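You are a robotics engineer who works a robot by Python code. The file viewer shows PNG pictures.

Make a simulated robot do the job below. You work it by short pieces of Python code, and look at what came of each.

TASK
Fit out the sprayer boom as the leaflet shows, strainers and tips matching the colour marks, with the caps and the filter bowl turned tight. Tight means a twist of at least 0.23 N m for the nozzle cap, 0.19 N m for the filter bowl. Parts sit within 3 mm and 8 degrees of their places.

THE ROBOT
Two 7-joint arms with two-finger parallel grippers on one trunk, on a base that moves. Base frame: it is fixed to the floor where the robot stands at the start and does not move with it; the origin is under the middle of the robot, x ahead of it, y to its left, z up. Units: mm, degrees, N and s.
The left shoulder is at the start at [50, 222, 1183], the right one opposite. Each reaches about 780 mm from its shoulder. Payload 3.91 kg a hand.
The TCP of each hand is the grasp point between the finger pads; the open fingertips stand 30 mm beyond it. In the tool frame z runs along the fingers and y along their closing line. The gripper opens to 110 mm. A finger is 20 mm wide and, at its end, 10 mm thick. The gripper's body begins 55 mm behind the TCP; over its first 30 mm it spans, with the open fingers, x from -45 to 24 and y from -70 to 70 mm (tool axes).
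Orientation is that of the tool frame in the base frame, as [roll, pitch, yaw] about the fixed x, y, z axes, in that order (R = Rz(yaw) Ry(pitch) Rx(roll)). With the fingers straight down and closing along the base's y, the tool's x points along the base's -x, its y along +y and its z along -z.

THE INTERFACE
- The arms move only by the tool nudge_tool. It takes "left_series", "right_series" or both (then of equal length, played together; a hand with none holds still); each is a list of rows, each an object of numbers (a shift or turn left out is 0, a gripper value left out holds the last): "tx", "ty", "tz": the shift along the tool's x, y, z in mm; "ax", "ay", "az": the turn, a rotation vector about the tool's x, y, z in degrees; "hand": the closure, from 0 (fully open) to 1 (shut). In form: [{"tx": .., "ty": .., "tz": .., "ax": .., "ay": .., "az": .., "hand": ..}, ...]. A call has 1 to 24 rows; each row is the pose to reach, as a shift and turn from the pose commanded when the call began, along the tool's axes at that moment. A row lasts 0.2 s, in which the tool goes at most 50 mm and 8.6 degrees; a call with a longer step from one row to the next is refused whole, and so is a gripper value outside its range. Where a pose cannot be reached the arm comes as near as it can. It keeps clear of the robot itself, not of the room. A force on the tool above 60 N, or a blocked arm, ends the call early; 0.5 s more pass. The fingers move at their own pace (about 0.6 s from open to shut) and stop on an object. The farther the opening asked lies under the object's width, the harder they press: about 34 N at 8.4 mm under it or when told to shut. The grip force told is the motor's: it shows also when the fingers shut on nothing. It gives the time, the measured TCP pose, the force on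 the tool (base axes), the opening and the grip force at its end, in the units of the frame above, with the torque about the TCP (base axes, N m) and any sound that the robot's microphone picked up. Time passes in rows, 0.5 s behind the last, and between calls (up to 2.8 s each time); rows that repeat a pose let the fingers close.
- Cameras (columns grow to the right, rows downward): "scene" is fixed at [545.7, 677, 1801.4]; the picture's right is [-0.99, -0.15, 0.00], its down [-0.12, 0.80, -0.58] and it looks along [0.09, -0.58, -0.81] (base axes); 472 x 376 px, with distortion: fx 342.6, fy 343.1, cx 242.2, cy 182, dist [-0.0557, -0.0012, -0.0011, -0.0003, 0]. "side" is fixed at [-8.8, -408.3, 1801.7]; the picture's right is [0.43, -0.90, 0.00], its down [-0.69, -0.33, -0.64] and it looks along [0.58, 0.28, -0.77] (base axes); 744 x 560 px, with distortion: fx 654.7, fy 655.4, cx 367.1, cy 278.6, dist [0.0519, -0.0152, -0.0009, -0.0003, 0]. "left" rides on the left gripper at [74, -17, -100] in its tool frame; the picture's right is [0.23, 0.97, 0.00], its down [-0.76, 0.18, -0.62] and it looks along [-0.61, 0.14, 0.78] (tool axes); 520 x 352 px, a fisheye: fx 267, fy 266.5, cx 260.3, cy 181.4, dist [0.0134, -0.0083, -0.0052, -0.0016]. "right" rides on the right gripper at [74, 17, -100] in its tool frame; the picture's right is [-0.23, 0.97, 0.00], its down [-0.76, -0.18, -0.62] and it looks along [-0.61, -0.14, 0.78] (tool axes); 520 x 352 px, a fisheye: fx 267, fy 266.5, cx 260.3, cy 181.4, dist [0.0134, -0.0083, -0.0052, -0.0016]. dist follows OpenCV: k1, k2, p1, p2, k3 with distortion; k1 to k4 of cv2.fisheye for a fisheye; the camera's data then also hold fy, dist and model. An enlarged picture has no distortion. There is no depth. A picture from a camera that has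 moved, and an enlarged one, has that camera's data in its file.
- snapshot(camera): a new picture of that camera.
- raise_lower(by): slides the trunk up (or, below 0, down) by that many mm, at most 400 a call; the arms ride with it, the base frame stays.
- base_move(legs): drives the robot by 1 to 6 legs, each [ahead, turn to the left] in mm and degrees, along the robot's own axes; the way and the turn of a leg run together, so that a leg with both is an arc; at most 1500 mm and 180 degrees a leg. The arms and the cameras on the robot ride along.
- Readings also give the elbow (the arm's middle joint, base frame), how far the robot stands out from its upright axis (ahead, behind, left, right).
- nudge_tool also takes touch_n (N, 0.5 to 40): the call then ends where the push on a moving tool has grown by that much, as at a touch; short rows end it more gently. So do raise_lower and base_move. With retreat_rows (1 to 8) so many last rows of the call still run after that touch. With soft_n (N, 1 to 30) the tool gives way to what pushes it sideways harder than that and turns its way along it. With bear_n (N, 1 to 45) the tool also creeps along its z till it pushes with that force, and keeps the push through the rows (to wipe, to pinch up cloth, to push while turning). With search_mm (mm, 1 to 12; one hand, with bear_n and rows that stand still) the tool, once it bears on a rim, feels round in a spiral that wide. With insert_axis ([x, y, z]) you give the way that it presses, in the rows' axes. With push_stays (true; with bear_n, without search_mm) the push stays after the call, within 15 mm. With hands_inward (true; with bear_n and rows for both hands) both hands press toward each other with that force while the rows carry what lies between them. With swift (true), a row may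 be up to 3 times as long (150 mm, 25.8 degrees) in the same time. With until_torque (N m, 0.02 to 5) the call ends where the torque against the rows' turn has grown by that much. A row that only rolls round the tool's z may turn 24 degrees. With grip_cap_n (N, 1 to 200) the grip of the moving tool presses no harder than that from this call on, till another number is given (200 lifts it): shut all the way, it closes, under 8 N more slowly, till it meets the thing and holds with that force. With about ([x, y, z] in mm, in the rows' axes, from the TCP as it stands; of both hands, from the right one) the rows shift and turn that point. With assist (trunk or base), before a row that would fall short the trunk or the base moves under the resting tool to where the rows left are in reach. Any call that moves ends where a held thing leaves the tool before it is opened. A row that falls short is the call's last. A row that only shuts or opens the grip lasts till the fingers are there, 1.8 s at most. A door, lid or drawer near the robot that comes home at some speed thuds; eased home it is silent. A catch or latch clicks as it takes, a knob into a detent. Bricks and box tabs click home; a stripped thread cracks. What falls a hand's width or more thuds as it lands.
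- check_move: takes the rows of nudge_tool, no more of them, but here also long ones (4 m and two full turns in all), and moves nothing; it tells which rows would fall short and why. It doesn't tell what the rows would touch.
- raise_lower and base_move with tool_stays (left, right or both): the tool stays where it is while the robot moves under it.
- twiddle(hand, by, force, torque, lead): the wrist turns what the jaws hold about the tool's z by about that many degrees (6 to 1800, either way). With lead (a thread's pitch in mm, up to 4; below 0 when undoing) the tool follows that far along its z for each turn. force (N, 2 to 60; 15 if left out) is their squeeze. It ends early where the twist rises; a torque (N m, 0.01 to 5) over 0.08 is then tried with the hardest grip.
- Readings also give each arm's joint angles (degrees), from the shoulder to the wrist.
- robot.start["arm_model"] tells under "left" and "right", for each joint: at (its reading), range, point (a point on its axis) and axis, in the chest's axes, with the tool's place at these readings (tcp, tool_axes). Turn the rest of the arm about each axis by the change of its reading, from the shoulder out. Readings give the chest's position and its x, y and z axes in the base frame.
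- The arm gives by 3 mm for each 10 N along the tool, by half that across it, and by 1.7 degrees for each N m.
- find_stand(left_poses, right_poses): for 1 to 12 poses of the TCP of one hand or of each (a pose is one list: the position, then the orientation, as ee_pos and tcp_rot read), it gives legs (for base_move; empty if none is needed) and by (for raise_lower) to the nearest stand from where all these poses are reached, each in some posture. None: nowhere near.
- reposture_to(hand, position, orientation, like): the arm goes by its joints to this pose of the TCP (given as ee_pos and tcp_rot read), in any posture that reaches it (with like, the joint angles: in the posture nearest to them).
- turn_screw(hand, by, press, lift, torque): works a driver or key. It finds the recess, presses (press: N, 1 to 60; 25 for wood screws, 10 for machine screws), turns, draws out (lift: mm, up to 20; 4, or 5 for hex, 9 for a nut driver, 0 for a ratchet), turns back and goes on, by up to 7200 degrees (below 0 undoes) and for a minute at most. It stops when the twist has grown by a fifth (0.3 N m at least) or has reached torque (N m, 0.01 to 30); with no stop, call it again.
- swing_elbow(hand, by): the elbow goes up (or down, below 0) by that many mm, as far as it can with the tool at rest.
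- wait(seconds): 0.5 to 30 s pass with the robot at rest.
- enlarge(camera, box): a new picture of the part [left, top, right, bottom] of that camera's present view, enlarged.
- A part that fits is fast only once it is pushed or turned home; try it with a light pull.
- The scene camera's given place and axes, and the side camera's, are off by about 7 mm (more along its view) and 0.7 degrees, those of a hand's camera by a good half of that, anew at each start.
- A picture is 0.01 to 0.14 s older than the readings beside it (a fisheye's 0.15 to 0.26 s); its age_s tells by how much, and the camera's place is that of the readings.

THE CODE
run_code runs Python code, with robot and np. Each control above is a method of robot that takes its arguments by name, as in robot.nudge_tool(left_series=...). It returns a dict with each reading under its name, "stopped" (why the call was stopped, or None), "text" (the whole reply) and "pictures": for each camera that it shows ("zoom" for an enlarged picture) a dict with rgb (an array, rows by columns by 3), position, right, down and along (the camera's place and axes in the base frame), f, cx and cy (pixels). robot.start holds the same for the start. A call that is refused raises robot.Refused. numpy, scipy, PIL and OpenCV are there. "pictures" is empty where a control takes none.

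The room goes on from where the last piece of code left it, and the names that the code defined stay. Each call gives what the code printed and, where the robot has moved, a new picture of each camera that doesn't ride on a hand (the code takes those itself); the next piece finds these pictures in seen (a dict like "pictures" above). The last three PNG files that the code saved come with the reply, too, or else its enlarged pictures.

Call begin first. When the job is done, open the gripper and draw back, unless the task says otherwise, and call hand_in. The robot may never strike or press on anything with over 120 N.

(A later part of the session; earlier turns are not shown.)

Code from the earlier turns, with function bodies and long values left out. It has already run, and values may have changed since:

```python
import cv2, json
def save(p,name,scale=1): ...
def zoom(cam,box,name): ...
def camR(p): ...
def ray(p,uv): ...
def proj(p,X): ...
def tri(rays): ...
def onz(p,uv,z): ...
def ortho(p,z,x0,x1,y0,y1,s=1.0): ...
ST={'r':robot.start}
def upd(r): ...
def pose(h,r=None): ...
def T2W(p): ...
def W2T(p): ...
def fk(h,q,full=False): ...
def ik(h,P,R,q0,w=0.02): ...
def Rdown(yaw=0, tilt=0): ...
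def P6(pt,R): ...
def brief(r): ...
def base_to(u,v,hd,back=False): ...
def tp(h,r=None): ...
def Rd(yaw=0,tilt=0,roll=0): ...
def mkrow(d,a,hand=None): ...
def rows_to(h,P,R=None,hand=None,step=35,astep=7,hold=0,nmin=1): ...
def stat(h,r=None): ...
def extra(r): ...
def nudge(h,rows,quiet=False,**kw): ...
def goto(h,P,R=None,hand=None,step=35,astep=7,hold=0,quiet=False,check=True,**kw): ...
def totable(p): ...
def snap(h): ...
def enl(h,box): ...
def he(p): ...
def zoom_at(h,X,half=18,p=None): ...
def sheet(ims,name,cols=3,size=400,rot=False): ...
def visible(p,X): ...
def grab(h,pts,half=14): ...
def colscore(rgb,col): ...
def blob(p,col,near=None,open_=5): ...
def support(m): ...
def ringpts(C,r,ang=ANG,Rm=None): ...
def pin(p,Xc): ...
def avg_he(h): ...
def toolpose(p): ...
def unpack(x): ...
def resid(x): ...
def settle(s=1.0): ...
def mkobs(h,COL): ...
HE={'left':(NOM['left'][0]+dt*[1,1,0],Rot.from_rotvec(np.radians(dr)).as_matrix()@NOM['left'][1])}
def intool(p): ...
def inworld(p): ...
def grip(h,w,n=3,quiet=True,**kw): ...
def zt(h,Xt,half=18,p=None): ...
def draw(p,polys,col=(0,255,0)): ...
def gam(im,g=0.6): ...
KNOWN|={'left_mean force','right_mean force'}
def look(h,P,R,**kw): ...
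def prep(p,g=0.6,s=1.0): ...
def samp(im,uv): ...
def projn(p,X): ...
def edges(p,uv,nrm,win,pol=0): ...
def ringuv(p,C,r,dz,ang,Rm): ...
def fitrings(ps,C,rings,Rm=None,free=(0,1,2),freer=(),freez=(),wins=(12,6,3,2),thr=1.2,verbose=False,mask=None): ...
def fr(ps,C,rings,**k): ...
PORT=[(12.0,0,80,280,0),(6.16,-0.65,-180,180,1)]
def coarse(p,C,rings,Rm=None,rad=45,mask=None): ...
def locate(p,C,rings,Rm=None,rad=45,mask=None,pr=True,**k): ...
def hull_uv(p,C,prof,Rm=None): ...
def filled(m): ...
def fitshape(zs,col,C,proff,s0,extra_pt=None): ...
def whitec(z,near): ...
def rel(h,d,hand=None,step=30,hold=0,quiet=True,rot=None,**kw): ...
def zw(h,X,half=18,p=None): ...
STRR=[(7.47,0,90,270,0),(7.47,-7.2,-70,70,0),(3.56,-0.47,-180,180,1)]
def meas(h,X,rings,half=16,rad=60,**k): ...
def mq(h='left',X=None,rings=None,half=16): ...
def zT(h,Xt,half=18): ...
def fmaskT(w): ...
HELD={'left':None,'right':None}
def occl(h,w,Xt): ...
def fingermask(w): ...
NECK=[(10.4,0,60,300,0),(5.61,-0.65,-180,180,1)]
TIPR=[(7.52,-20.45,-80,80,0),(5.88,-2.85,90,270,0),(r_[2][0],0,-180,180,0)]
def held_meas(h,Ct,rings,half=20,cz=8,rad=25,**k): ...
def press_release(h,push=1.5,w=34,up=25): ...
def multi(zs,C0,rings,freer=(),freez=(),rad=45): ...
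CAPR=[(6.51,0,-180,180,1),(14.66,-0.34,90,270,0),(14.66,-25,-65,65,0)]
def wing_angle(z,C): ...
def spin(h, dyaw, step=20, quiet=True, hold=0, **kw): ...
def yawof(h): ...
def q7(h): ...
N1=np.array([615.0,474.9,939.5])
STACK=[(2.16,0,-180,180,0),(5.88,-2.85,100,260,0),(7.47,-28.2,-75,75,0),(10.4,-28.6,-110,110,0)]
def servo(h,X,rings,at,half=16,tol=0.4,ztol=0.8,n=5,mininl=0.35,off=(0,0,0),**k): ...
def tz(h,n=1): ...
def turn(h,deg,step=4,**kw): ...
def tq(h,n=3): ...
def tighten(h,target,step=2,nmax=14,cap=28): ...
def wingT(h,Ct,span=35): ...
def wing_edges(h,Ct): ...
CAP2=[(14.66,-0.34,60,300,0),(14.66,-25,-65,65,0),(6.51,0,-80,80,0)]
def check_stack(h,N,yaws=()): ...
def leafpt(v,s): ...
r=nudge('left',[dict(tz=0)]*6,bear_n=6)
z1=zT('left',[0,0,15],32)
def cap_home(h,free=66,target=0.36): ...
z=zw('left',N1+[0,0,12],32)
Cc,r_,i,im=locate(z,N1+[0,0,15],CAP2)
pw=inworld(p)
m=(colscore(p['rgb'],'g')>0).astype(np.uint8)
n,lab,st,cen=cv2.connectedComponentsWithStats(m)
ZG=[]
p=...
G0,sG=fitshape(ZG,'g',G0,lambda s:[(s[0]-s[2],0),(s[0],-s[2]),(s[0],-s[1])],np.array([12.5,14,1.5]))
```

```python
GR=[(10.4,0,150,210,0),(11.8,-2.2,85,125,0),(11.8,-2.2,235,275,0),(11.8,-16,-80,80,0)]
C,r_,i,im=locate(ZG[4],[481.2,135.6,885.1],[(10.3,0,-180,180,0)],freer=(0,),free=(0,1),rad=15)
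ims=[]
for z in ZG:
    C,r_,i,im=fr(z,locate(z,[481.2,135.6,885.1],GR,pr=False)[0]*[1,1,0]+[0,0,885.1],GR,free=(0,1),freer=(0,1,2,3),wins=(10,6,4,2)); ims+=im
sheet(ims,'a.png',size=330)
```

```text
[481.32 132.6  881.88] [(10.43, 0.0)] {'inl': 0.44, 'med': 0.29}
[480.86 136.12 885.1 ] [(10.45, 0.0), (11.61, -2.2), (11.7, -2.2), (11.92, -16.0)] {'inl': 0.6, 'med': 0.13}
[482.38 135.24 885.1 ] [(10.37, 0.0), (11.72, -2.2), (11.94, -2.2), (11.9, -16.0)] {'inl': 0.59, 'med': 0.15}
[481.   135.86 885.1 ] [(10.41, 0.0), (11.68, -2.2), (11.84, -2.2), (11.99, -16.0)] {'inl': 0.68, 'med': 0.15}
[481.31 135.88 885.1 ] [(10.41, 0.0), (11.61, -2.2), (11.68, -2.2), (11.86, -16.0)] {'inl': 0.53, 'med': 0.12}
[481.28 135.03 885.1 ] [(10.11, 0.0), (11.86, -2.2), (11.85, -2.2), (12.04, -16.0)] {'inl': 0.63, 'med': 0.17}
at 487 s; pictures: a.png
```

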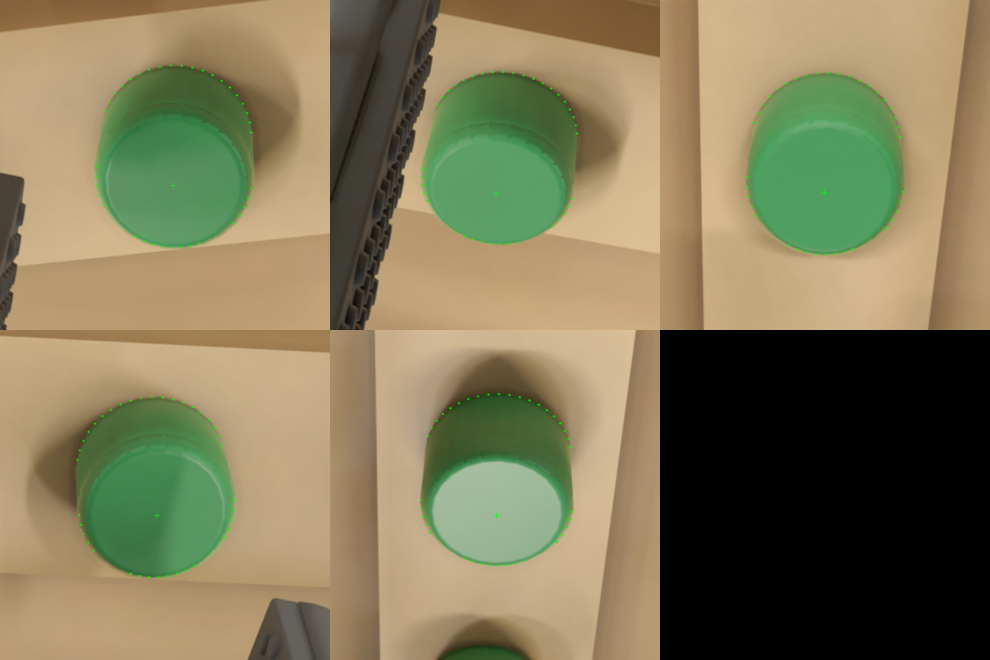

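```python
GR=[(10.4,0,150,210,0),(11.75,-2.2,85,125,0),(11.75,-2.2,235,275,0),(11.92,-16,-80,80,0)]
G0=np.array([481.3,135.6,885.1])
rel('left',[0,0,20]); spin('left',-260,hold=1); settle(0.5)
def pick(h,X,rings,zat,yaw,wopen,half,cap=20,hover=40,tol=0.5,lift=20,mininl=0.3,tilt=0):
    goto(h,np.array(X)+[0,0,hover+4],Rd(yaw),hand=1-wopen/110,hold=2,quiet=True,grip_cap_n=200); settle()
    C,im,d=servo(h,X,rings,[0,0,hover],half=half,n=3,tol=0.8,ztol=1.5,mininl=mininl)
    r=rel(h,d*[0.5,0.5,1]+[0,0,zat-hover],step=5,hold=1,touch_n=5); settle()
    if r['stopped']: raise RuntimeError('touched')
    C,im,d=servo(h,C,rings,[0,0,zat],half=half,tol=tol,ztol=0.9,n=6,rad=30,mininl=mininl)
    P,R=toolpose(snap(h)); Ct0=R.T@(C-P)
    grip(h,0,n=10,grip_cap_n=cap,quiet=False)
    r=rel(h,[0,0,lift],step=4,quiet=False,touch_n=10)
    if r['stopped']: raise RuntimeError('stuck')
    rel(h,[0,0,40]); settle()
    Ct,im2=held_meas(h,Ct0,rings,half=half); print('  before grip',Ct0)
    return Ct0,Ct,[im,im2]
Ct0,Ct,ims=pick('left',G0,GR,17,-10,38,24,cap=30)
sheet(ims,'a.png',size=420)
```

```text
meas [482.   135.3  885.04] tool [-1.1  -1.17 43.37] {'inl': 0.43, 'med': 0.15}
  meas [481.67 135.44 885.8 ] tool [ 0.24  0.47 40.1 ] {'inl': 0.45, 'med': 0.18}
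  left over [-0.15  0.49 -0.1 ]
  meas [481.73 135.55 885.36] tool [ 0.29  1.25 18.1 ] {'inl': 0.53, 'med': 0.12}
  meas [482.91 135.45 885.45] tool [ 0.07 -0.7  16.92] {'inl': 0.52, 'med': 0.15}
  meas [481.53 134.77 884.75] tool [ 0.64  0.18 16.85] {'inl': 0.47, 'med': 0.14}
  meas [481.81 134.81 884.64] tool [-0.04 -0.65 17.11] {'inl': 0.48, 'med': 0.14}
  meas [481.79 134.84 884.69] tool [-0.03 -0.62 16.96] {'inl': 0.51, 'med': 0.13}
  meas [481.74 134.75 884.78] tool [ 0.01 -0.65 16.92] {'inl': 0.61, 'med': 0.16}
  left over [-0.12 -0.62  0.08]
left P=[482.33 135.05 901.2 ] yaw=-10.0 tilt=-0.0 roll=-0.1 F=[0.7  0.76 0.3 ] T=[-0.   -0.03  0.01] w=22.4 g=30.0 q=[78, -16, -100, 77, -100, 81, -96] stop=None
left P=[482.52 136.06 921.1 ] yaw=-10.0 tilt=-0.0 roll=-0.1 F=[-0.06 -0.13  0.7 ] T=[ 0.02 -0.    0.02] w=22.4 g=30.3 q=[80, -16, -98, 78, -98, 83, -96] stop=None
  held [-0.75  0.26 17.81] {'inl': 0.43, 'med': 0.21}
  before grip [ 0.01 -0.65 16.92]
at 511 s; pictures: scene, side, a.png
```

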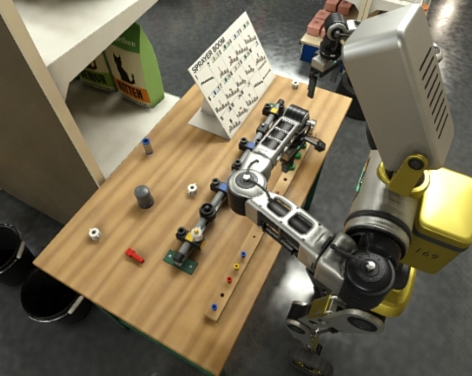

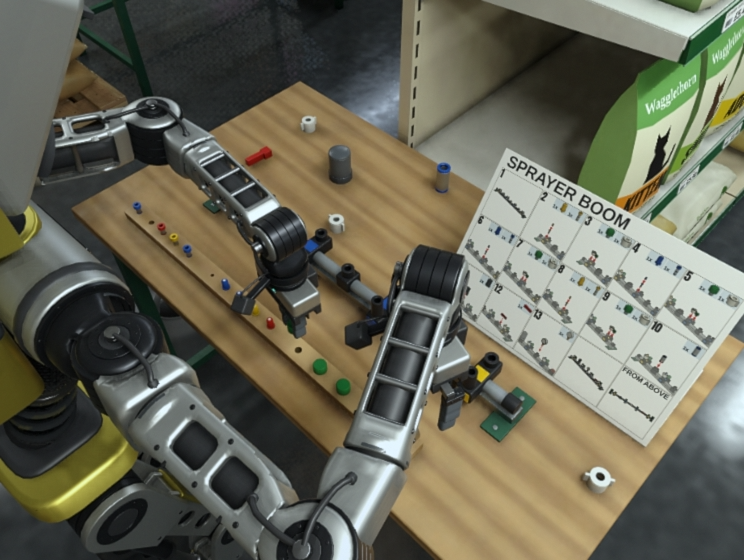

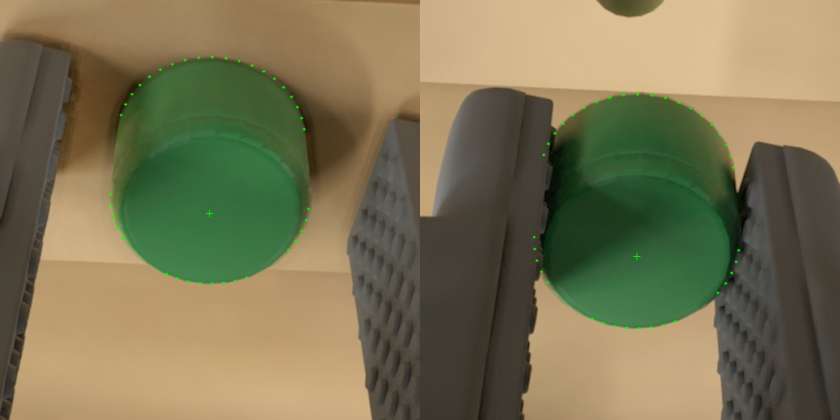

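```python
def atz(h,Ct,z):
    o=HE[h][0]; return o+(Ct-o)*(z-o[2])/(Ct[2]-o[2])
Ct=atz('left',Ct,Ct0[2]); print(Ct)
HELD['left']=(Ct[0],Ct[1],[(12,Ct[2],Ct[2]+16),(6,Ct[2]+16,Ct[2]+28)])
goto('left',[500,200,1040],Rd(-10),quiet=True)
V1=np.array([671,474.7,914.3])
goto('left',V1+[0,0,125],Rd(0),quiet=True,hold=1)
goto('left',V1+[0,0,78],Rd(0),hold=1); settle()
C,im,d=servo('left',V1,PORT,[Ct[0],Ct[1],75],half=20,tol=0.6,n=3)
rel('left',d*[0.5,0.5,1]+[0,0,-20],step=4,hold=1,touch_n=3); settle()
C,P,R,i,im2=meas('left',C,PORT,half=20,rad=20)
sheet([im,im2],'a.png',size=420)
```

```text
[-0.14  0.12 16.92]
left P=[673.13 472.32 992.  ] yaw=-0.2 tilt=-0.2 roll=-0.3 F=[-1.01  0.19  0.5 ] T=[-0.02  0.02 -0.02] w=22.4 g=29.7 q=[85, 33, -85, 81, -94, 91, -134] stop=None
  meas [671.98 474.97 913.84] tool [ 1.24  2.48 77.91] {'inl': 0.82, 'med': 0.09}
  meas [671.82 474.16 914.2 ] tool [-1.9   0.7  74.88] {'inl': 0.71, 'med': 0.07}
  meas [671.29 474.22 914.88] tool [-0.1  -0.11 75.86] {'inl': 0.74, 'med': 0.08}
  left over [-0.21 -0.45 -0.86]
  meas [670.92 475.12 913.97] tool [-1.59  0.22 54.89] {'inl': 0.23, 'med': 0.06}
at 523 s; pictures: scene, side, a.png
```

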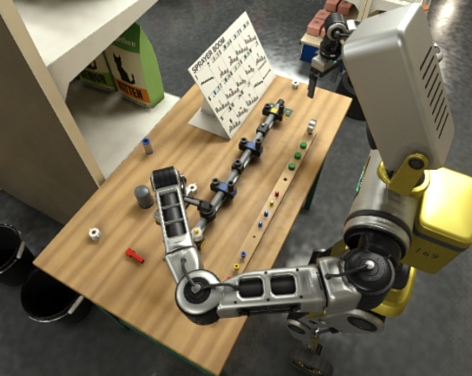

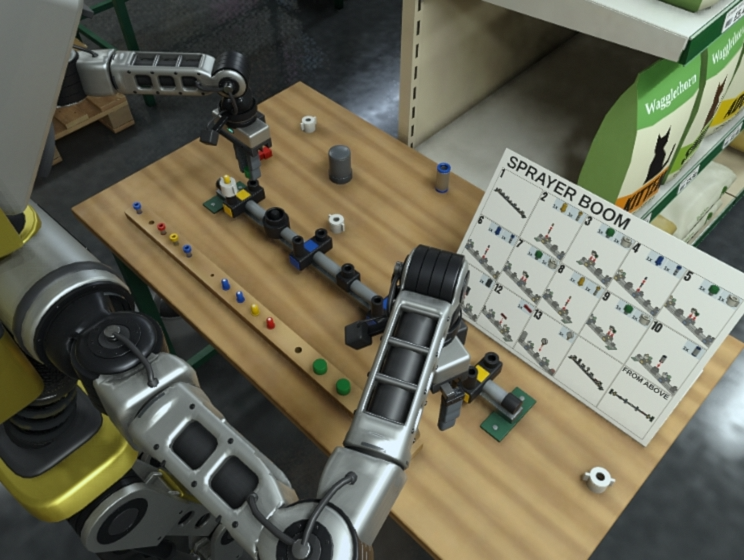

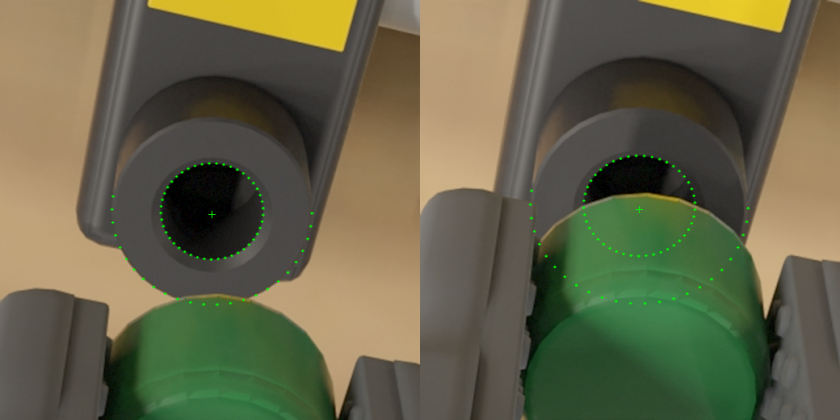

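```python
rel('left',[1.0,0,-5],step=2,hold=1,touch_n=3); settle()
C,P,R,i,im2=meas('left',C,PORT+[(12.0,0,-80,80,0)],half=20,rad=15)
r=rel('left',[0,0,-19],step=1,touch_n=4,quiet=False); print(tq('left',1))
z=zT('left',[0,0,30],26)
sheet([im2,gam(z['rgb'])],'a.png',size=420)
```

```text
meas [671.53 475.22 914.4 ] tool [-0.5   0.88 51.95] {'inl': 0.34, 'med': 0.12}
left P=[671.01 475.83 956.5 ] yaw=-0.2 tilt=-0.2 roll=-0.2 F=[-0.19 -0.38 -0.4 ] T=[-0.   -0.02  0.  ] w=22.4 g=30.2 q=[81, 33, -87, 80, -97, 87, -134] stop=stopped in row 13 (left hand): the force on the tool changed by as much as was asked; the commanded pose now lies on the row's line, as far along as the tool got
  extra: {'stopped in row 13 (left hand)': "the force on the tool changed by as much as was asked; the commanded pose now lies on the row's line, as far along as the tool got"}
(-0.01, array([ 0.19, -0.07, -0.54]))
at 528 s; pictures: scene, side, a.png
```

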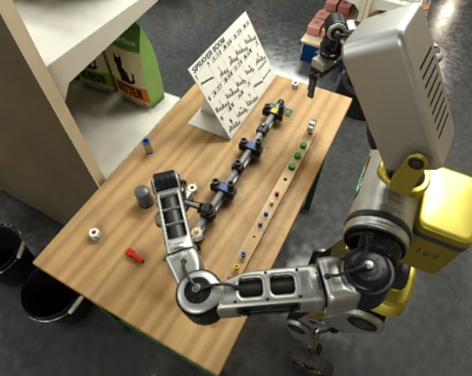

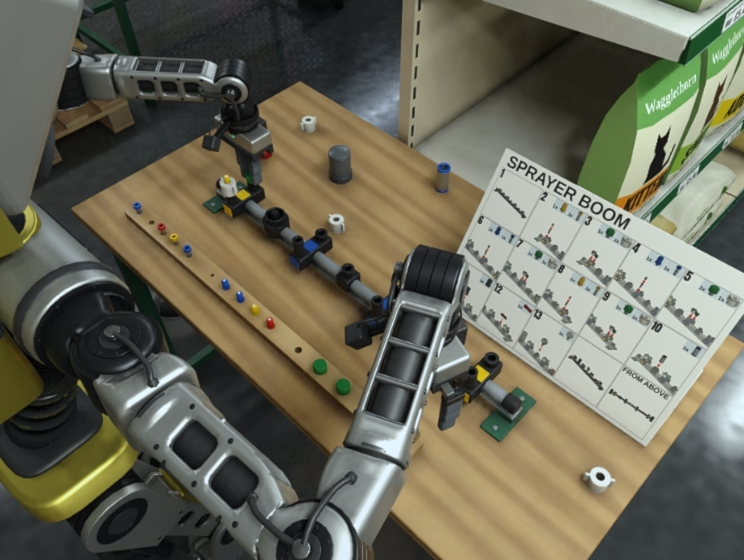

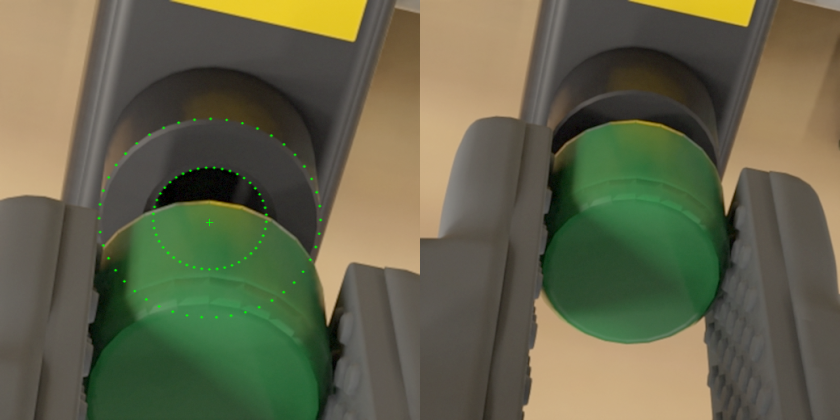

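```python
def search(h,bear=10,mm=2):
    r=upd(robot.nudge_tool(**{h+'_series':[dict(tz=0)]*4},bear_n=bear,search_mm=mm))
    print('  search:',{k:v for k,v in r.items() if k not in KNOWN},'P',tp(h)[0],'meanF',r.get(h+'_mean force')); return r
r=search('left',12); settle(); stat('left')
z=zT('left',[0,0,28],26)
Ct2,im=held_meas('left',Ct,GR,half=24)
zs=zoom_at('side',V1+[0,0,8],40,totable(robot.snapshot(camera='side')['pictures']['side']))
sheet([gam(z['rgb']),gam(zs['rgb'])],'a.png',size=420)
```

```text
search: {'the left tool went since the first touch': [-0.2, 0.3, -4.7], 'heard': 'snap', 'stopped in row 4 (left hand)': 'it sank and bears again, or is held from two sides; the commanded pose is now the measured one'} P [669.93 474.95 948.6 ] meanF [-1.22, 1.29, 7.28]
left P=[669.93 474.95 948.6 ] yaw=-0.7 tilt=0.2 roll=-0.6 F=[-0.09  0.28 -0.4 ] T=[-0.   -0.06  0.01] w=22.4 g=29.7 q=[80, 34, -87, 81, -97, 86, -135] stop=None
  held [ 0.18  0.04 16.59] {'inl': 0.52, 'med': 0.2}
at 541 s; pictures: scene, side, a.png
```

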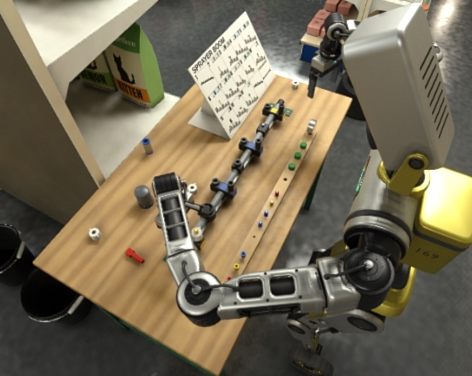

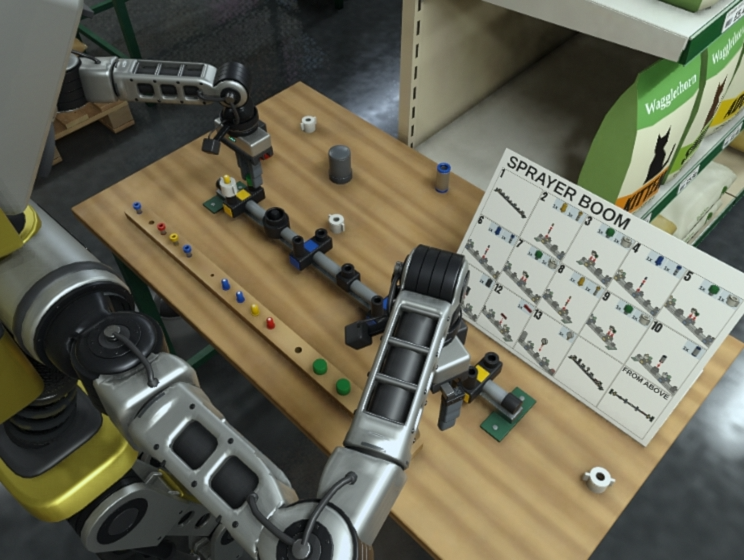

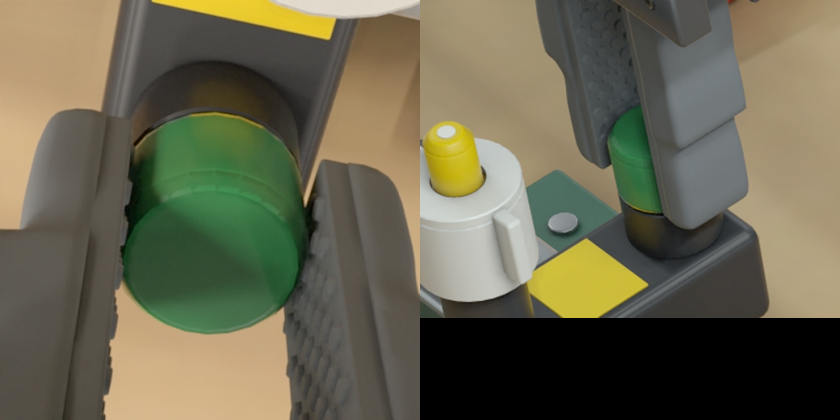

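```python
def pulltest(h,up=1.3):
    rel(h,[0,0,up],step=0.5,hold=2); F=tq(h,1)[1]; rel(h,[0,0,-up],step=0.7,hold=1); print('  pull force',F); return F
pulltest('left')
grip('left',42,n=3,grip_cap_n=200); HELD['left']=None
rel('left',[0,0,35],step=8,hold=1); settle()
C,P,R,i,im=meas('left',V1+[0,0,16.5],GR,half=26)
goto('left',[660,475,1030],Rd(0),quiet=True)
p=look('left',[620,275,1010],Rd(0),hand=0)
N2=np.array([615,267,939.4]); V2=N2+[56,0,-25.2]
z=zw('left',N2,40,p); z2=zw('left',V2,40,p); z3=zw('left',[643,372,915],40,p)
sheet([im,gam(z['rgb']),gam(z2['rgb']),gam(z3['rgb'])],'a.png',cols=2,size=420)
```

```text
pull force [-0.11 -0.34 -3.01]
  meas [671.03 475.08 933.37] tool [-0.12  0.47 50.4 ] {'inl': 0.6, 'med': 0.23}
left P=[ 619.75  277.62 1010.2 ] yaw=0.4 tilt=-0.2 roll=0.2 F=[-0.35 -0.22 -0.5 ] T=[ 0.02  0.01 -0.05] w=109.5 g=0.0 q=[87, 7, -85, 78, -94, 94, -110] stop=None
at 550 s; pictures: scene, side, a.png
```

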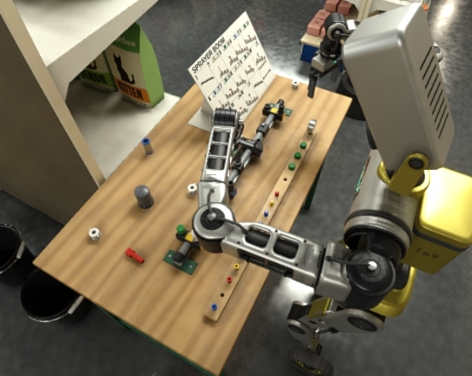

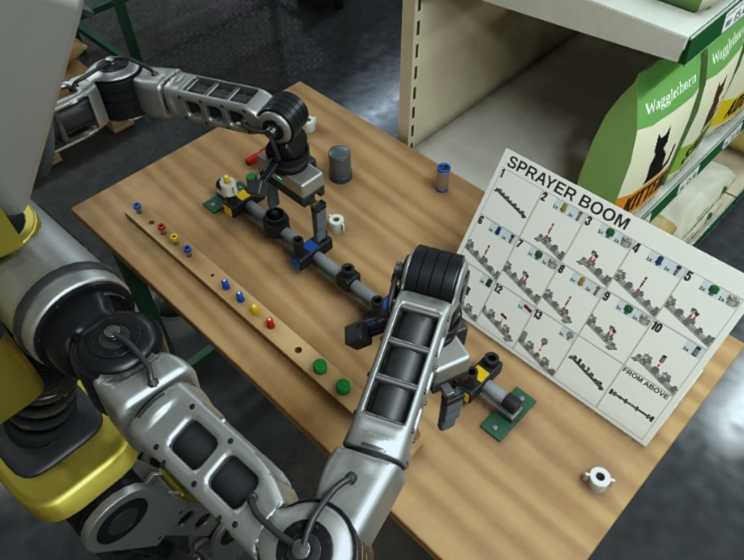

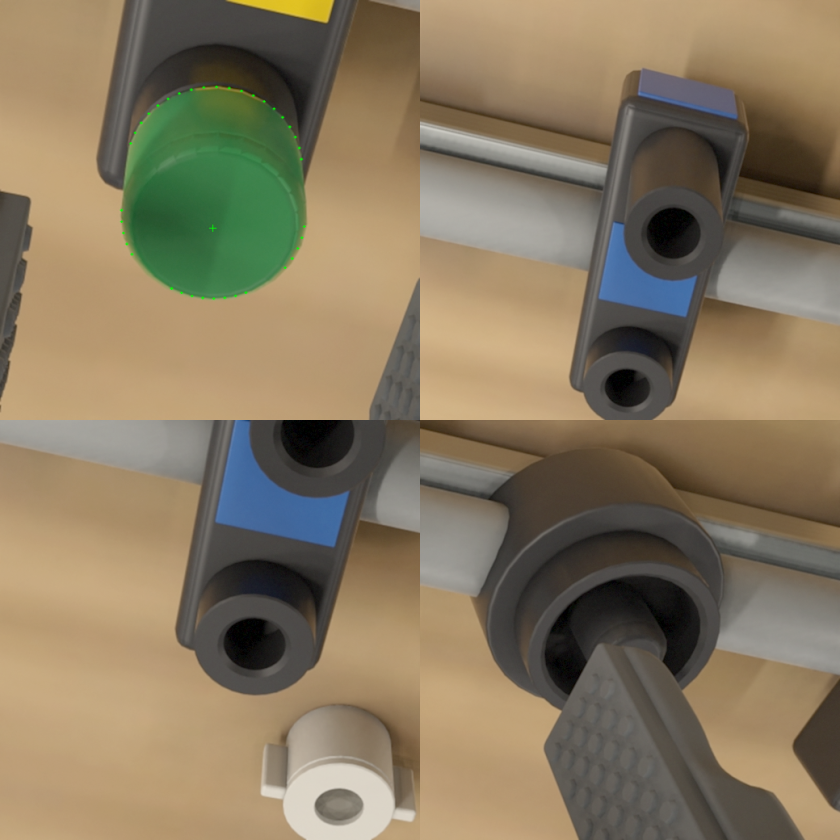

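```python
k=520/420
N2=onz(z,np.array([673-420,233])*k,939.4); N2,P,R,i,im=meas('left',N2,NECK)
V2,P,R,i,im2=meas('left',N2+[56,0,-25.2],PORT,half=20)
CC=onz(z2,np.array([339,804-420])*k,876.4); zc=zw('left',CC,32); CC,r_,i,im3=locate(zc,CC,CAPR); print('capC wing',wing_angle(zc,CC))
goto('left',[560,400,1040],Rd(0),quiet=True)
goto('left',[483,615,1020],Rd(0),quiet=True,hold=1)
Ct0,Ct,ims=pick('left',[483.5,615.5,890.5],STRR,23.6,0,34,16,cap=18,lift=25)
sheet(ims,'a.png',size=420)
```

```text
meas [614.6  274.99 939.74] tool [ 5.03 -2.54 70.65] {'inl': 0.86, 'med': 0.08}
  meas [671.63 274.89 914.23] tool [-52.07  -2.95  96.01] {'inl': 0.86, 'med': 0.08}
[741.14 308.96 877.23] [(6.51, 0.0), (14.66, -0.34), (14.66, -25.0)] {'inl': 0.83, 'med': 0.12}
capC wing 88
  meas [484.69 616.61 889.75] tool [ 0.47  2.43 43.66] {'inl': 0.69, 'med': 0.11}
  meas [484.36 615.49 890.3 ] tool [ 0.85 -0.56 40.53] {'inl': 0.75, 'med': 0.13}
  meas [483.3  614.95 888.97] tool [-0.04 -0.15 39.52] {'inl': 0.72, 'med': 0.12}
  left over [-0.02 -0.16  0.48]
  meas [484.84 615.36 890.88] tool [ 0.93  0.63 22.66] {'inl': 0.69, 'med': 0.14}
  meas [483.87 615.72 890.37] tool [-0.42  0.16 23.67] {'inl': 0.65, 'med': 0.13}
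  left over [ 0.47  0.16 -0.07]
left P=[482.56 615.59 914.9 ] yaw=0.1 tilt=-0.2 roll=-0.5 F=[ 0.28 -0.54 -0.1 ] T=[ 0.01 -0.04  0.  ] w=14.0 g=17.6 q=[68, 78, -87, 123, -104, 77, -134] stop=None
left P=[483.45 616.1  938.2 ] yaw=0.1 tilt=-0.1 roll=-0.5 F=[-0.16  0.16  0.5 ] T=[ 0.03  0.01 -0.01] w=14.0 g=17.2 q=[70, 79, -85, 125, -101, 81, -134] stop=None
  held [-0.58  0.1  23.77] {'inl': 0.38, 'med': 0.19}
  before grip [-0.42  0.16 23.67]
at 569 s; pictures: scene, side, a.png
```

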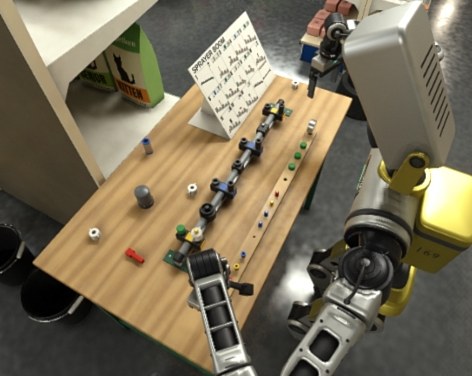

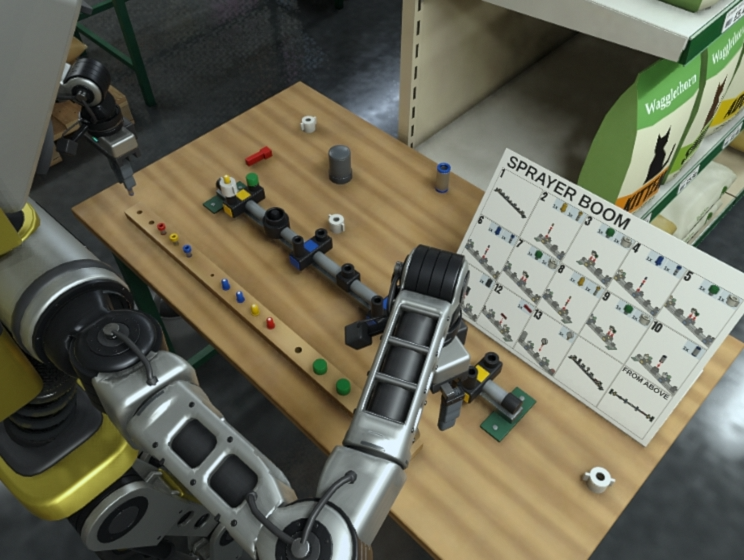

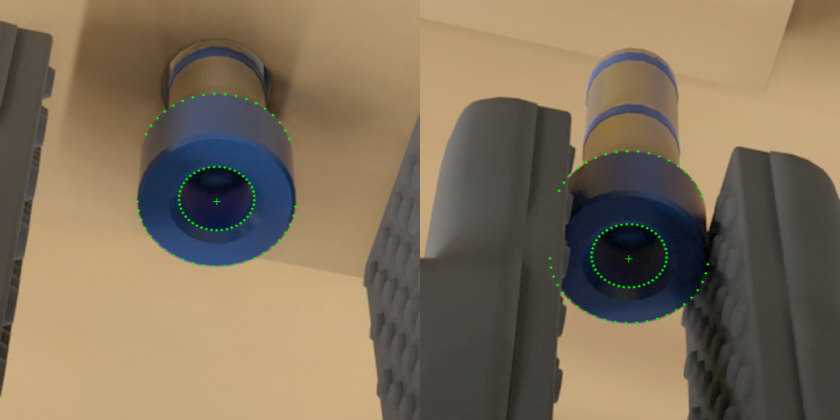

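```python
def zf(h): return toolpose(snap(h))[0][2]
def place_strainer(h,N,Ct,yaw):
    HELD[h]=(Ct[0],Ct[1],[(7.5,Ct[2]-0.6,Ct[2]+7.4),(5,Ct[2],Ct[2]+35)])
    P=tp(h)[0]; goto(h,[P[0],P[1],1060],quiet=True,hold=1)
    goto(h,[N[0],N[1],1060],Rd(yaw),quiet=True,hold=2)
    goto(h,N+[0,0,87],Rd(yaw),hold=1,quiet=True); settle()
    C,im,d=servo(h,N,NECK,[Ct[0],Ct[1],85],n=2,tol=0.8)
    rel(h,d*[0.5,0.5,1]+[0,0,-20],step=6,hold=1); settle()
    C,im2,d=servo(h,C,NECK,[Ct[0],Ct[1],65],mininl=0.25,rad=25,tol=0.5,ztol=1.5)
    home=C[2]+0.4+Ct[2]+7.4
    r=rel(h,d*[0.5,0.5,0]+[0,0,-14],step=1.5,touch_n=3,quiet=False)
    if not r['stopped']: r=rel(h,[0,0,-23+d[2]],step=1.5,touch_n=4,quiet=False)
    settle(); gap=zf(h)-home; print('  gap',gap)
    if gap>2:
        search(h,6); settle(); gap=zf(h)-home; print('  gap',gap)
    z=zT(h,[0,0,35],22)
    return C,gap,[im2,gam(z['rgb'])]
Ct=atz('left',Ct,Ct0[2])
N2,gap,ims=place_strainer('left',N2,Ct,0)
if gap<1.5:
    press_release('left'); S2,P,R,i,im=meas('left',N2+[0,0,7.6],STRR); ims.append(im)
sheet(ims,'a.png',size=400)
```

```text
meas [614.69 274.75 939.74] tool [ 0.15  0.1  87.33] {'inl': 0.77, 'med': 0.08}
  meas [613.79 273.75 939.58] tool [ 0.17  0.08 85.4 ] {'inl': 0.78, 'med': 0.06}
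  left over [-0.73  0.01 -0.4 ]
  meas [613.87 274.56 939.8 ] tool [ 0.23  0.51 65.59] {'inl': 0.44, 'med': 0.09}
  meas [613.87 274.56 939.72] tool [ 0.14  0.57 65.64] {'inl': 0.43, 'med': 0.07}
  meas [614.7  274.96 940.07] tool [-0.34 -0.33 64.64] {'inl': 0.39, 'med': 0.08}
  left over [-0.18 -0.39  0.36]
left P=[613.9  273.67 990.1 ] yaw=0.2 tilt=-0.1 roll=0.1 F=[-0.76  1.01  1.6 ] T=[ 0.04  0.01 -0.04] w=14.0 g=17.1 q=[85, 7, -87, 79, -96, 92, -109] stop=None
left P=[615.04 275.   970.7 ] yaw=0.2 tilt=-0.0 roll=-0.0 F=[-0.48 -1.11  1.2 ] T=[-0.01  0.05 -0.02] w=14.0 g=17.3 q=[83, 7, -88, 79, -97, 90, -109] stop=stopped in row 16 (left hand): the force on the tool changed by as much as was asked; the commanded pose now lies on the row's line, as far along as the tool got
  extra: {'stopped in row 16 (left hand)': "the force on the tool changed by as much as was asked; the commanded pose now lies on the row's line, as far along as the tool got"}
  gap -1.8162501884371522
left P=[613.24 274.4  970.9 ] yaw=0.2 tilt=-0.0 roll=0.1 F=[-0.38  1.14  0.5 ] T=[ 0.03 -0.   -0.01] w=14.0 g=17.7 q=[83, 7, -88, 79, -97, 90, -109] stop=None
left P=[614.53 274.62 970.1 ] yaw=0.2 tilt=-0.1 roll=-0.0 F=[-1.52 -0.19 -0.3 ] T=[0.01 0.   0.  ] w=14.0 g=17.5 q=[83, 7, -88, 79, -97, 90, -109] stop=None
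  meas [615.07 274.25 946.67] tool [-0.69  0.15 48.54] {'inl': 0.69, 'med': 0.11}
at 594 s; pictures: scene, side, a.png
```

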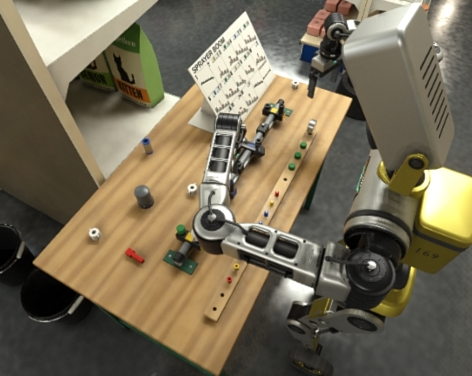

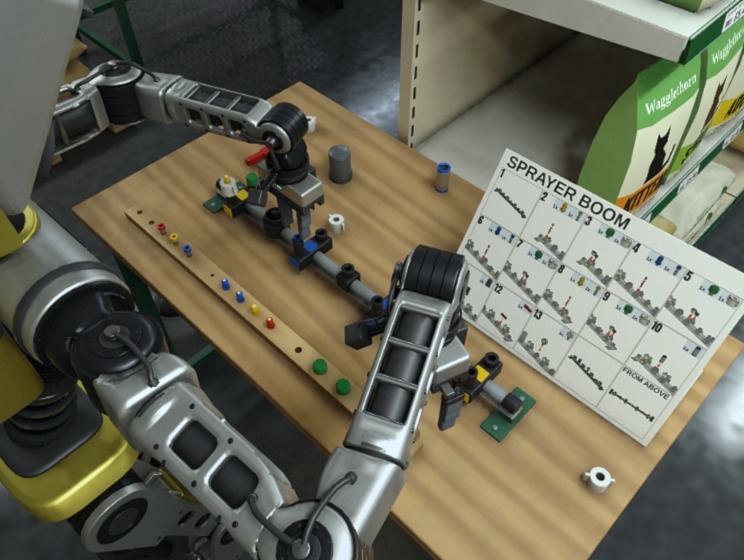

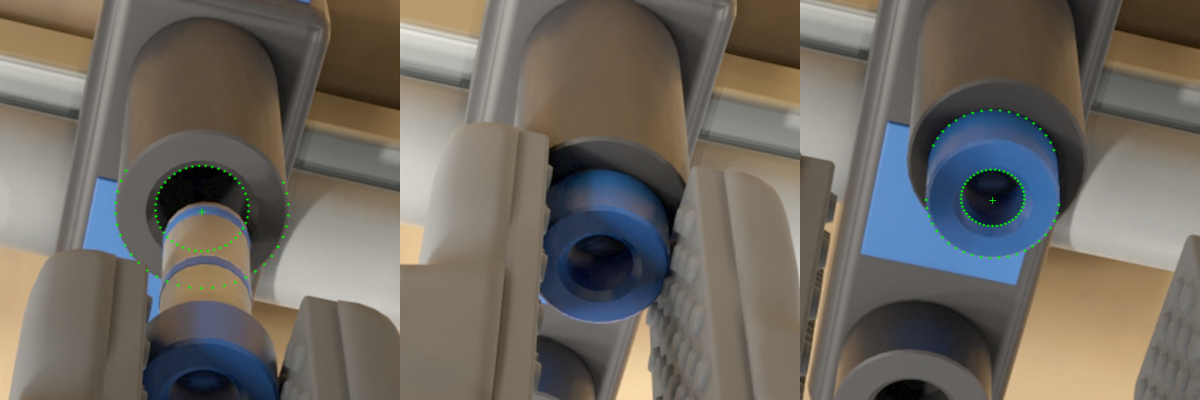

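```python
def travel(h,X,yaw,z=1050,**k):
    P=tp(h)[0]
    if P[2]<z-5: goto(h,[P[0],P[1],z],quiet=True,hold=1)
    goto(h,[X[0],X[1],z],Rd(yaw),quiet=True,hold=2,**k)
def place_tip(h,S_,Ct,yaw):
    HELD[h]=(Ct[0],Ct[1],[(5.9,Ct[2],Ct[2]+18),(7.5,Ct[2]+17.8,Ct[2]+20.5)])
    travel(h,S_,yaw,1035)
    goto(h,S_+[0,0,Ct[2]+46],Rd(yaw),hold=1,quiet=True); settle()
    C,im,d=servo(h,S_,STRR,[Ct[0],Ct[1],Ct[2]+20.5+22],n=3,mininl=0.25,tol=0.6,ztol=1.5)
    rel(h,d*[0.5,0.5,1]+[0,0,-10],step=2.5,touch_n=3,hold=1); settle()
    C2,im2,d=servo(h,C,STRR,[Ct[0],Ct[1],Ct[2]+20.5+12],n=4,mininl=0.15,tol=0.5,ztol=2,rad=15)
    home=C[2]+0.6+Ct[2]+20.5
    r=rel(h,d*[0.5,0.5,1]+[0,0,-14],step=1,touch_n=3,quiet=False); settle(); gap=zf(h)-home; print('  gap',gap)
    if gap>1.5:
        search(h,6); settle(); gap=zf(h)-home; print('  gap',gap)
    z=zT(h,[0,0,30],24)
    return gap,[im2,gam(z['rgb'])]
TIPS=[np.array([483.0,375.6-42*k,889.6]) for k in range(5)]
travel('left',TIPS[1],0,1020)
Ct0,Ct,ims0=pick('left',TIPS[1],TIPR,14.5,0,34,20,cap=18,lift=15)
Ct=atz('left',Ct,Ct0[2]); print(Ct)
gap,ims=place_tip('left',S2,Ct,0)
if gap<1.5:
    press_release('left',up=30); T2,P,R,i,im=meas('left',S2+[0,0,21],STACK,half=24); ims.append(im)
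sheet(ims0[1:]+ims,'a.png',size=330,cols=4)
```

```text
meas [482.52 333.46 889.46] tool [ 2.1   1.16 41.61] {'inl': 0.53, 'med': 0.27}
  meas [482.44 333.5  889.32] tool [-1.45  0.72 41.46] {'inl': 0.54, 'med': 0.2}
  meas [483.4  333.51 889.41] tool [-0.99 -0.63 39.38] {'inl': 0.53, 'med': 0.15}
  left over [ 1.02 -0.64  0.62]
  meas [481.82 333.6  888.97] tool [-0.48 -0.64 16.44] {'inl': 0.55, 'med': 0.15}
  meas [482.92 334.02 889.65] tool [-0.78  0.71 14.23] {'inl': 0.56, 'med': 0.16}
  meas [482.54 333.77 889.84] tool [ 0.11  0.2  14.32] {'inl': 0.58, 'med': 0.14}
  left over [-0.14  0.2   0.18]
left P=[482.67 333.29 904.1 ] yaw=-0.2 tilt=0.2 roll=-0.0 F=[-0.47  0.16  0.2 ] T=[ 0.01 -0.03  0.01] w=10.8 g=16.7 q=[74, 23, -96, 115, -108, 86, -88] stop=None
left P=[482.89 331.37 918.6 ] yaw=-0.2 tilt=0.2 roll=-0.0 F=[-0.06  1.45  0.1 ] T=[0.03 0.02 0.01] w=10.8 g=16.8 q=[76, 23, -94, 116, -106, 87, -88] stop=None
  held [-0.13  0.16 14.6 ] {'inl': 0.48, 'med': 0.17}
  before grip [ 0.11  0.2  14.32]
[ 0.06  0.12 14.32]
  meas [615.19 274.59 946.95] tool [ 0.31  0.03 59.75] {'inl': 0.63, 'med': 0.11}
  meas [614.48 274.93 946.22] tool [ 0.82  0.92 57.56] {'inl': 0.54, 'med': 0.09}
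  meas [615.25 273.97 946.75] tool [ 0.83  0.89 56.55] {'inl': 0.58, 'med': 0.1}
  left over [-0.82  0.81  0.27]
  meas [614.67 275.27 945.92] tool [ 0.46  2.74 46.58] {'inl': 0.42, 'med': 0.07}
  meas [614.55 274.32 946.12] tool [ 0.45  0.5  46.6 ] {'inl': 0.37, 'med': 0.07}
  meas [614.71 273.81 947.01] tool [ 0.26 -0.45 47.09] {'inl': 0.32, 'med': 0.07}
  meas [614.77 273.82 946.89] tool [ 0.17 -0.4  47.21] {'inl': 0.32, 'med': 0.1}
  left over [-0.14 -0.49 -0.39]
left P=[614.38 274.46 981.3 ] yaw=-0.3 tilt=-0.1 roll=0.1 F=[-0.19  0.25  0.6 ] T=[ 0.   -0.01  0.02] w=10.8 g=16.9 q=[84, 7, -87, 79, -96, 91, -110] stop=stopped in row 14 (left hand): the force on the tool changed by as much as was asked; the commanded pose now lies on the row's line, as far along as the tool got
  extra: {'stopped in row 14 (left hand)': "the force on the tool changed by as much as was asked; the commanded pose now lies on the row's line, as far along as the tool got"}
  gap -0.13605656405968602
left P=[614.34 274.24 981.2 ] yaw=-0.3 tilt=-0.0 roll=0.1 F=[ 0.09 -0.6   2.9 ] T=[ 0.05  0.01 -0.01] w=10.8 g=16.5 q=[84, 7, -87, 79, -96, 91, -110] stop=None
left P=[614.31 274.33 981.3 ] yaw=-0.3 tilt=-0.0 roll=0.1 F=[ 0.28 -0.22  0.2 ] T=[ 0.    0.02 -0.01] w=10.8 g=16.7 q=[84, 7, -87, 79, -96, 91, -110] stop=None
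  meas [613.13 274.09 971.45] tool [ 1.43 -0.05 41.35] {'inl': 0.43, 'med': 0.42}
at 637 s; pictures: scene, side, a.png
```

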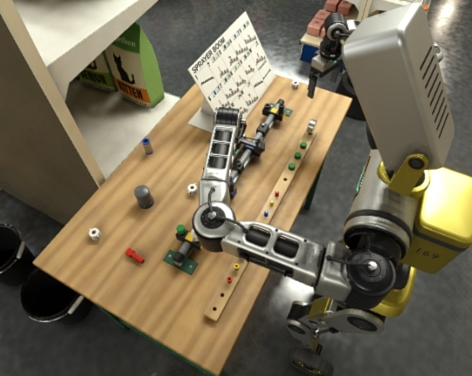

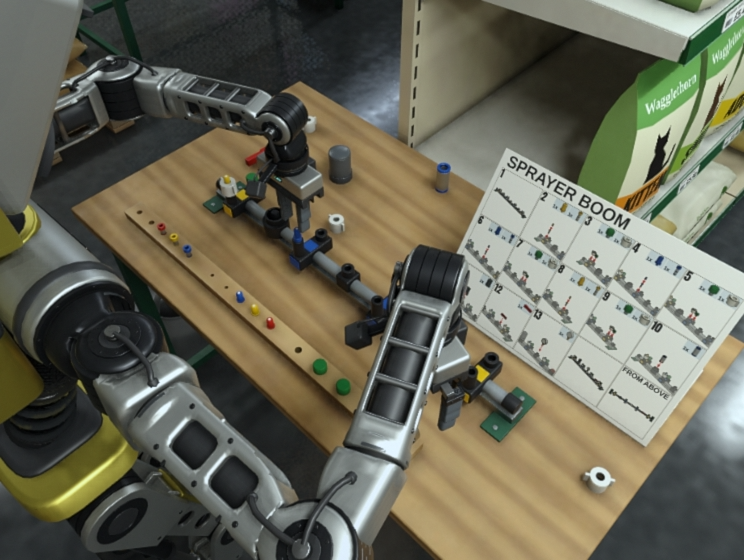

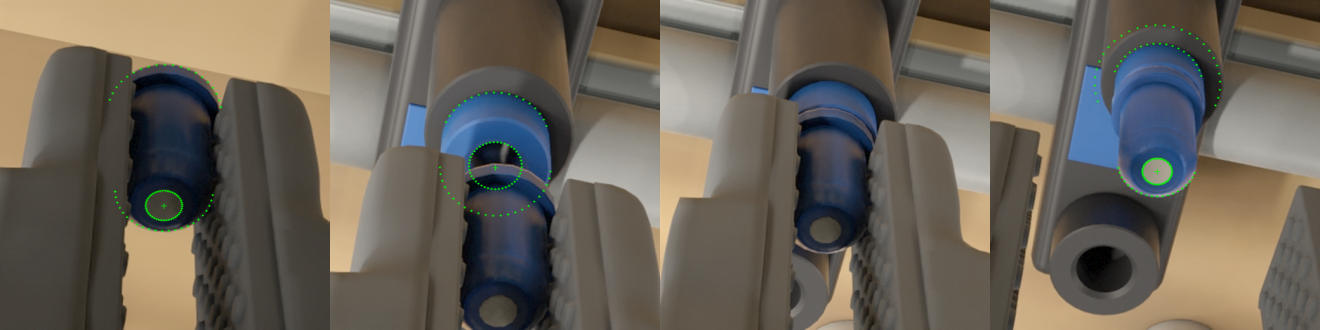

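```python
goto('left',[615,275,1060],Rd(0),quiet=True,hold=2)
def chk(h,P,R):
    rows=rows_to(h,P,R,step=60,astep=15)[:24]
    return robot.check_move(**{h+'_series':rows})['text']
print(chk('left',[741,309,885],Rd(88)))
r=upd(robot.base_move(legs=[[20,-6]])); x,y,h=r['robot x, y, heading']; print(r['stopped'],W2T([x,y,0]),h+18.4); settle()
print(chk('left',[741,309,885],Rd(88))); stat('left'); stat('right')
```

```text
every row is in reach
None [179.86 291.58   0.  ] -5.100000000000001
every row is in reach
left P=[ 629.18  223.63 1057.9 ] yaw=-6.0 tilt=-0.1 roll=-0.2 F=[-0.47 -0.16  0.4 ] T=[ 0.01 -0.01 -0.03] w=33.5 g=0.0 q=[91, 7, -82, 79, -90, 98, -109] stop=None
right P=[ 452.77 -163.23 1089.6 ] yaw=-26.3 tilt=-0.3 roll=-0.0 F=[-0.03  0.41 -0.7 ] T=[-0.03  0.01 -0.01] w=110.0 g=0.0 q=[86, 94, -70, 116, -83, 104, -136] stop=None
at 640 s; pictures: scene, side
```

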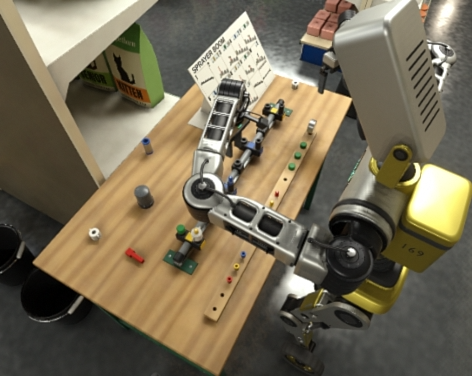

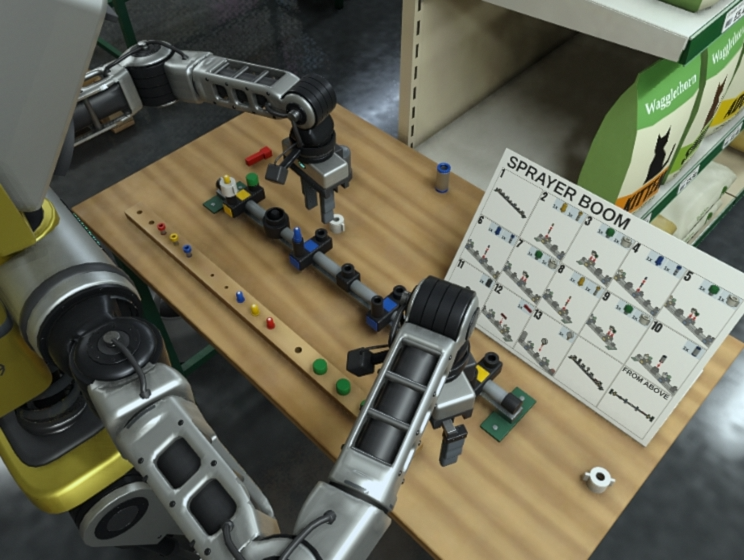

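```python
travel('left',CC,88,1040)
goto('left',CC+[0,0,60],Rd(88),quiet=True,hold=1,hand=1-50/110,grip_cap_n=200); settle()
z=zw('left',CC,34); CC,r_,i,im=locate(z,CC,CAPR,rad=70); wa=wing_angle(z,CC); print(wa)
Ct0,Ct,ims=pick('left',CC,CAPR,11,wa,50,30,cap=200,tol=0.4,lift=15)
sheet(ims,'a.png',size=400)
```

```text
[742.   308.96 874.92] [(6.51, 0.0), (14.66, -0.34), (14.66, -25.0)] {'inl': 0.85, 'med': 0.09}
90
  meas [740.8  309.46 875.54] tool [-0.15  1.96 43.44] {'inl': 0.85, 'med': 0.1}
  meas [741.22 309.49 875.25] tool [-0.17 -0.29 40.72] {'inl': 0.83, 'med': 0.11}
  left over [ 0.31  0.17 -0.72]
  meas [741.31 308.73 875.88] tool [-0.14  0.98  9.2 ] {'inl': 0.68, 'med': 0.14}
  meas [741.69 308.17 875.51] tool [ 0.35 -0.34 11.19] {'inl': 0.69, 'med': 0.13}
  meas [741.45 308.03 876.01] tool [-1.07  0.31 11.08] {'inl': 0.71, 'med': 0.14}
  meas [741.36 308.88 874.83] tool [-0.22 -0.14 11.16] {'inl': 0.77, 'med': 0.14}
  left over [ 0.13  0.24 -0.16]
left P=[741.33 308.79 887.1 ] yaw=89.6 tilt=0.3 roll=0.1 F=[ 1.01 -0.19  0.3 ] T=[0. 0. 0.] w=28.4 g=33.9 q=[76, 8, -89, 50, -100, 81, -42] stop=None
left P=[742.22 308.03 902.3 ] yaw=89.6 tilt=0.3 roll=0.1 F=[-0.85  0.03 -1.1 ] T=[-0.01 -0.   -0.04] w=28.4 g=34.1 q=[78, 8, -89, 52, -99, 82, -42] stop=None
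  held [-0.27 -0.1  10.89] {'inl': 0.7, 'med': 0.16}
  before grip [-0.22 -0.14 11.16]
at 661 s; pictures: scene, side, a.png
```

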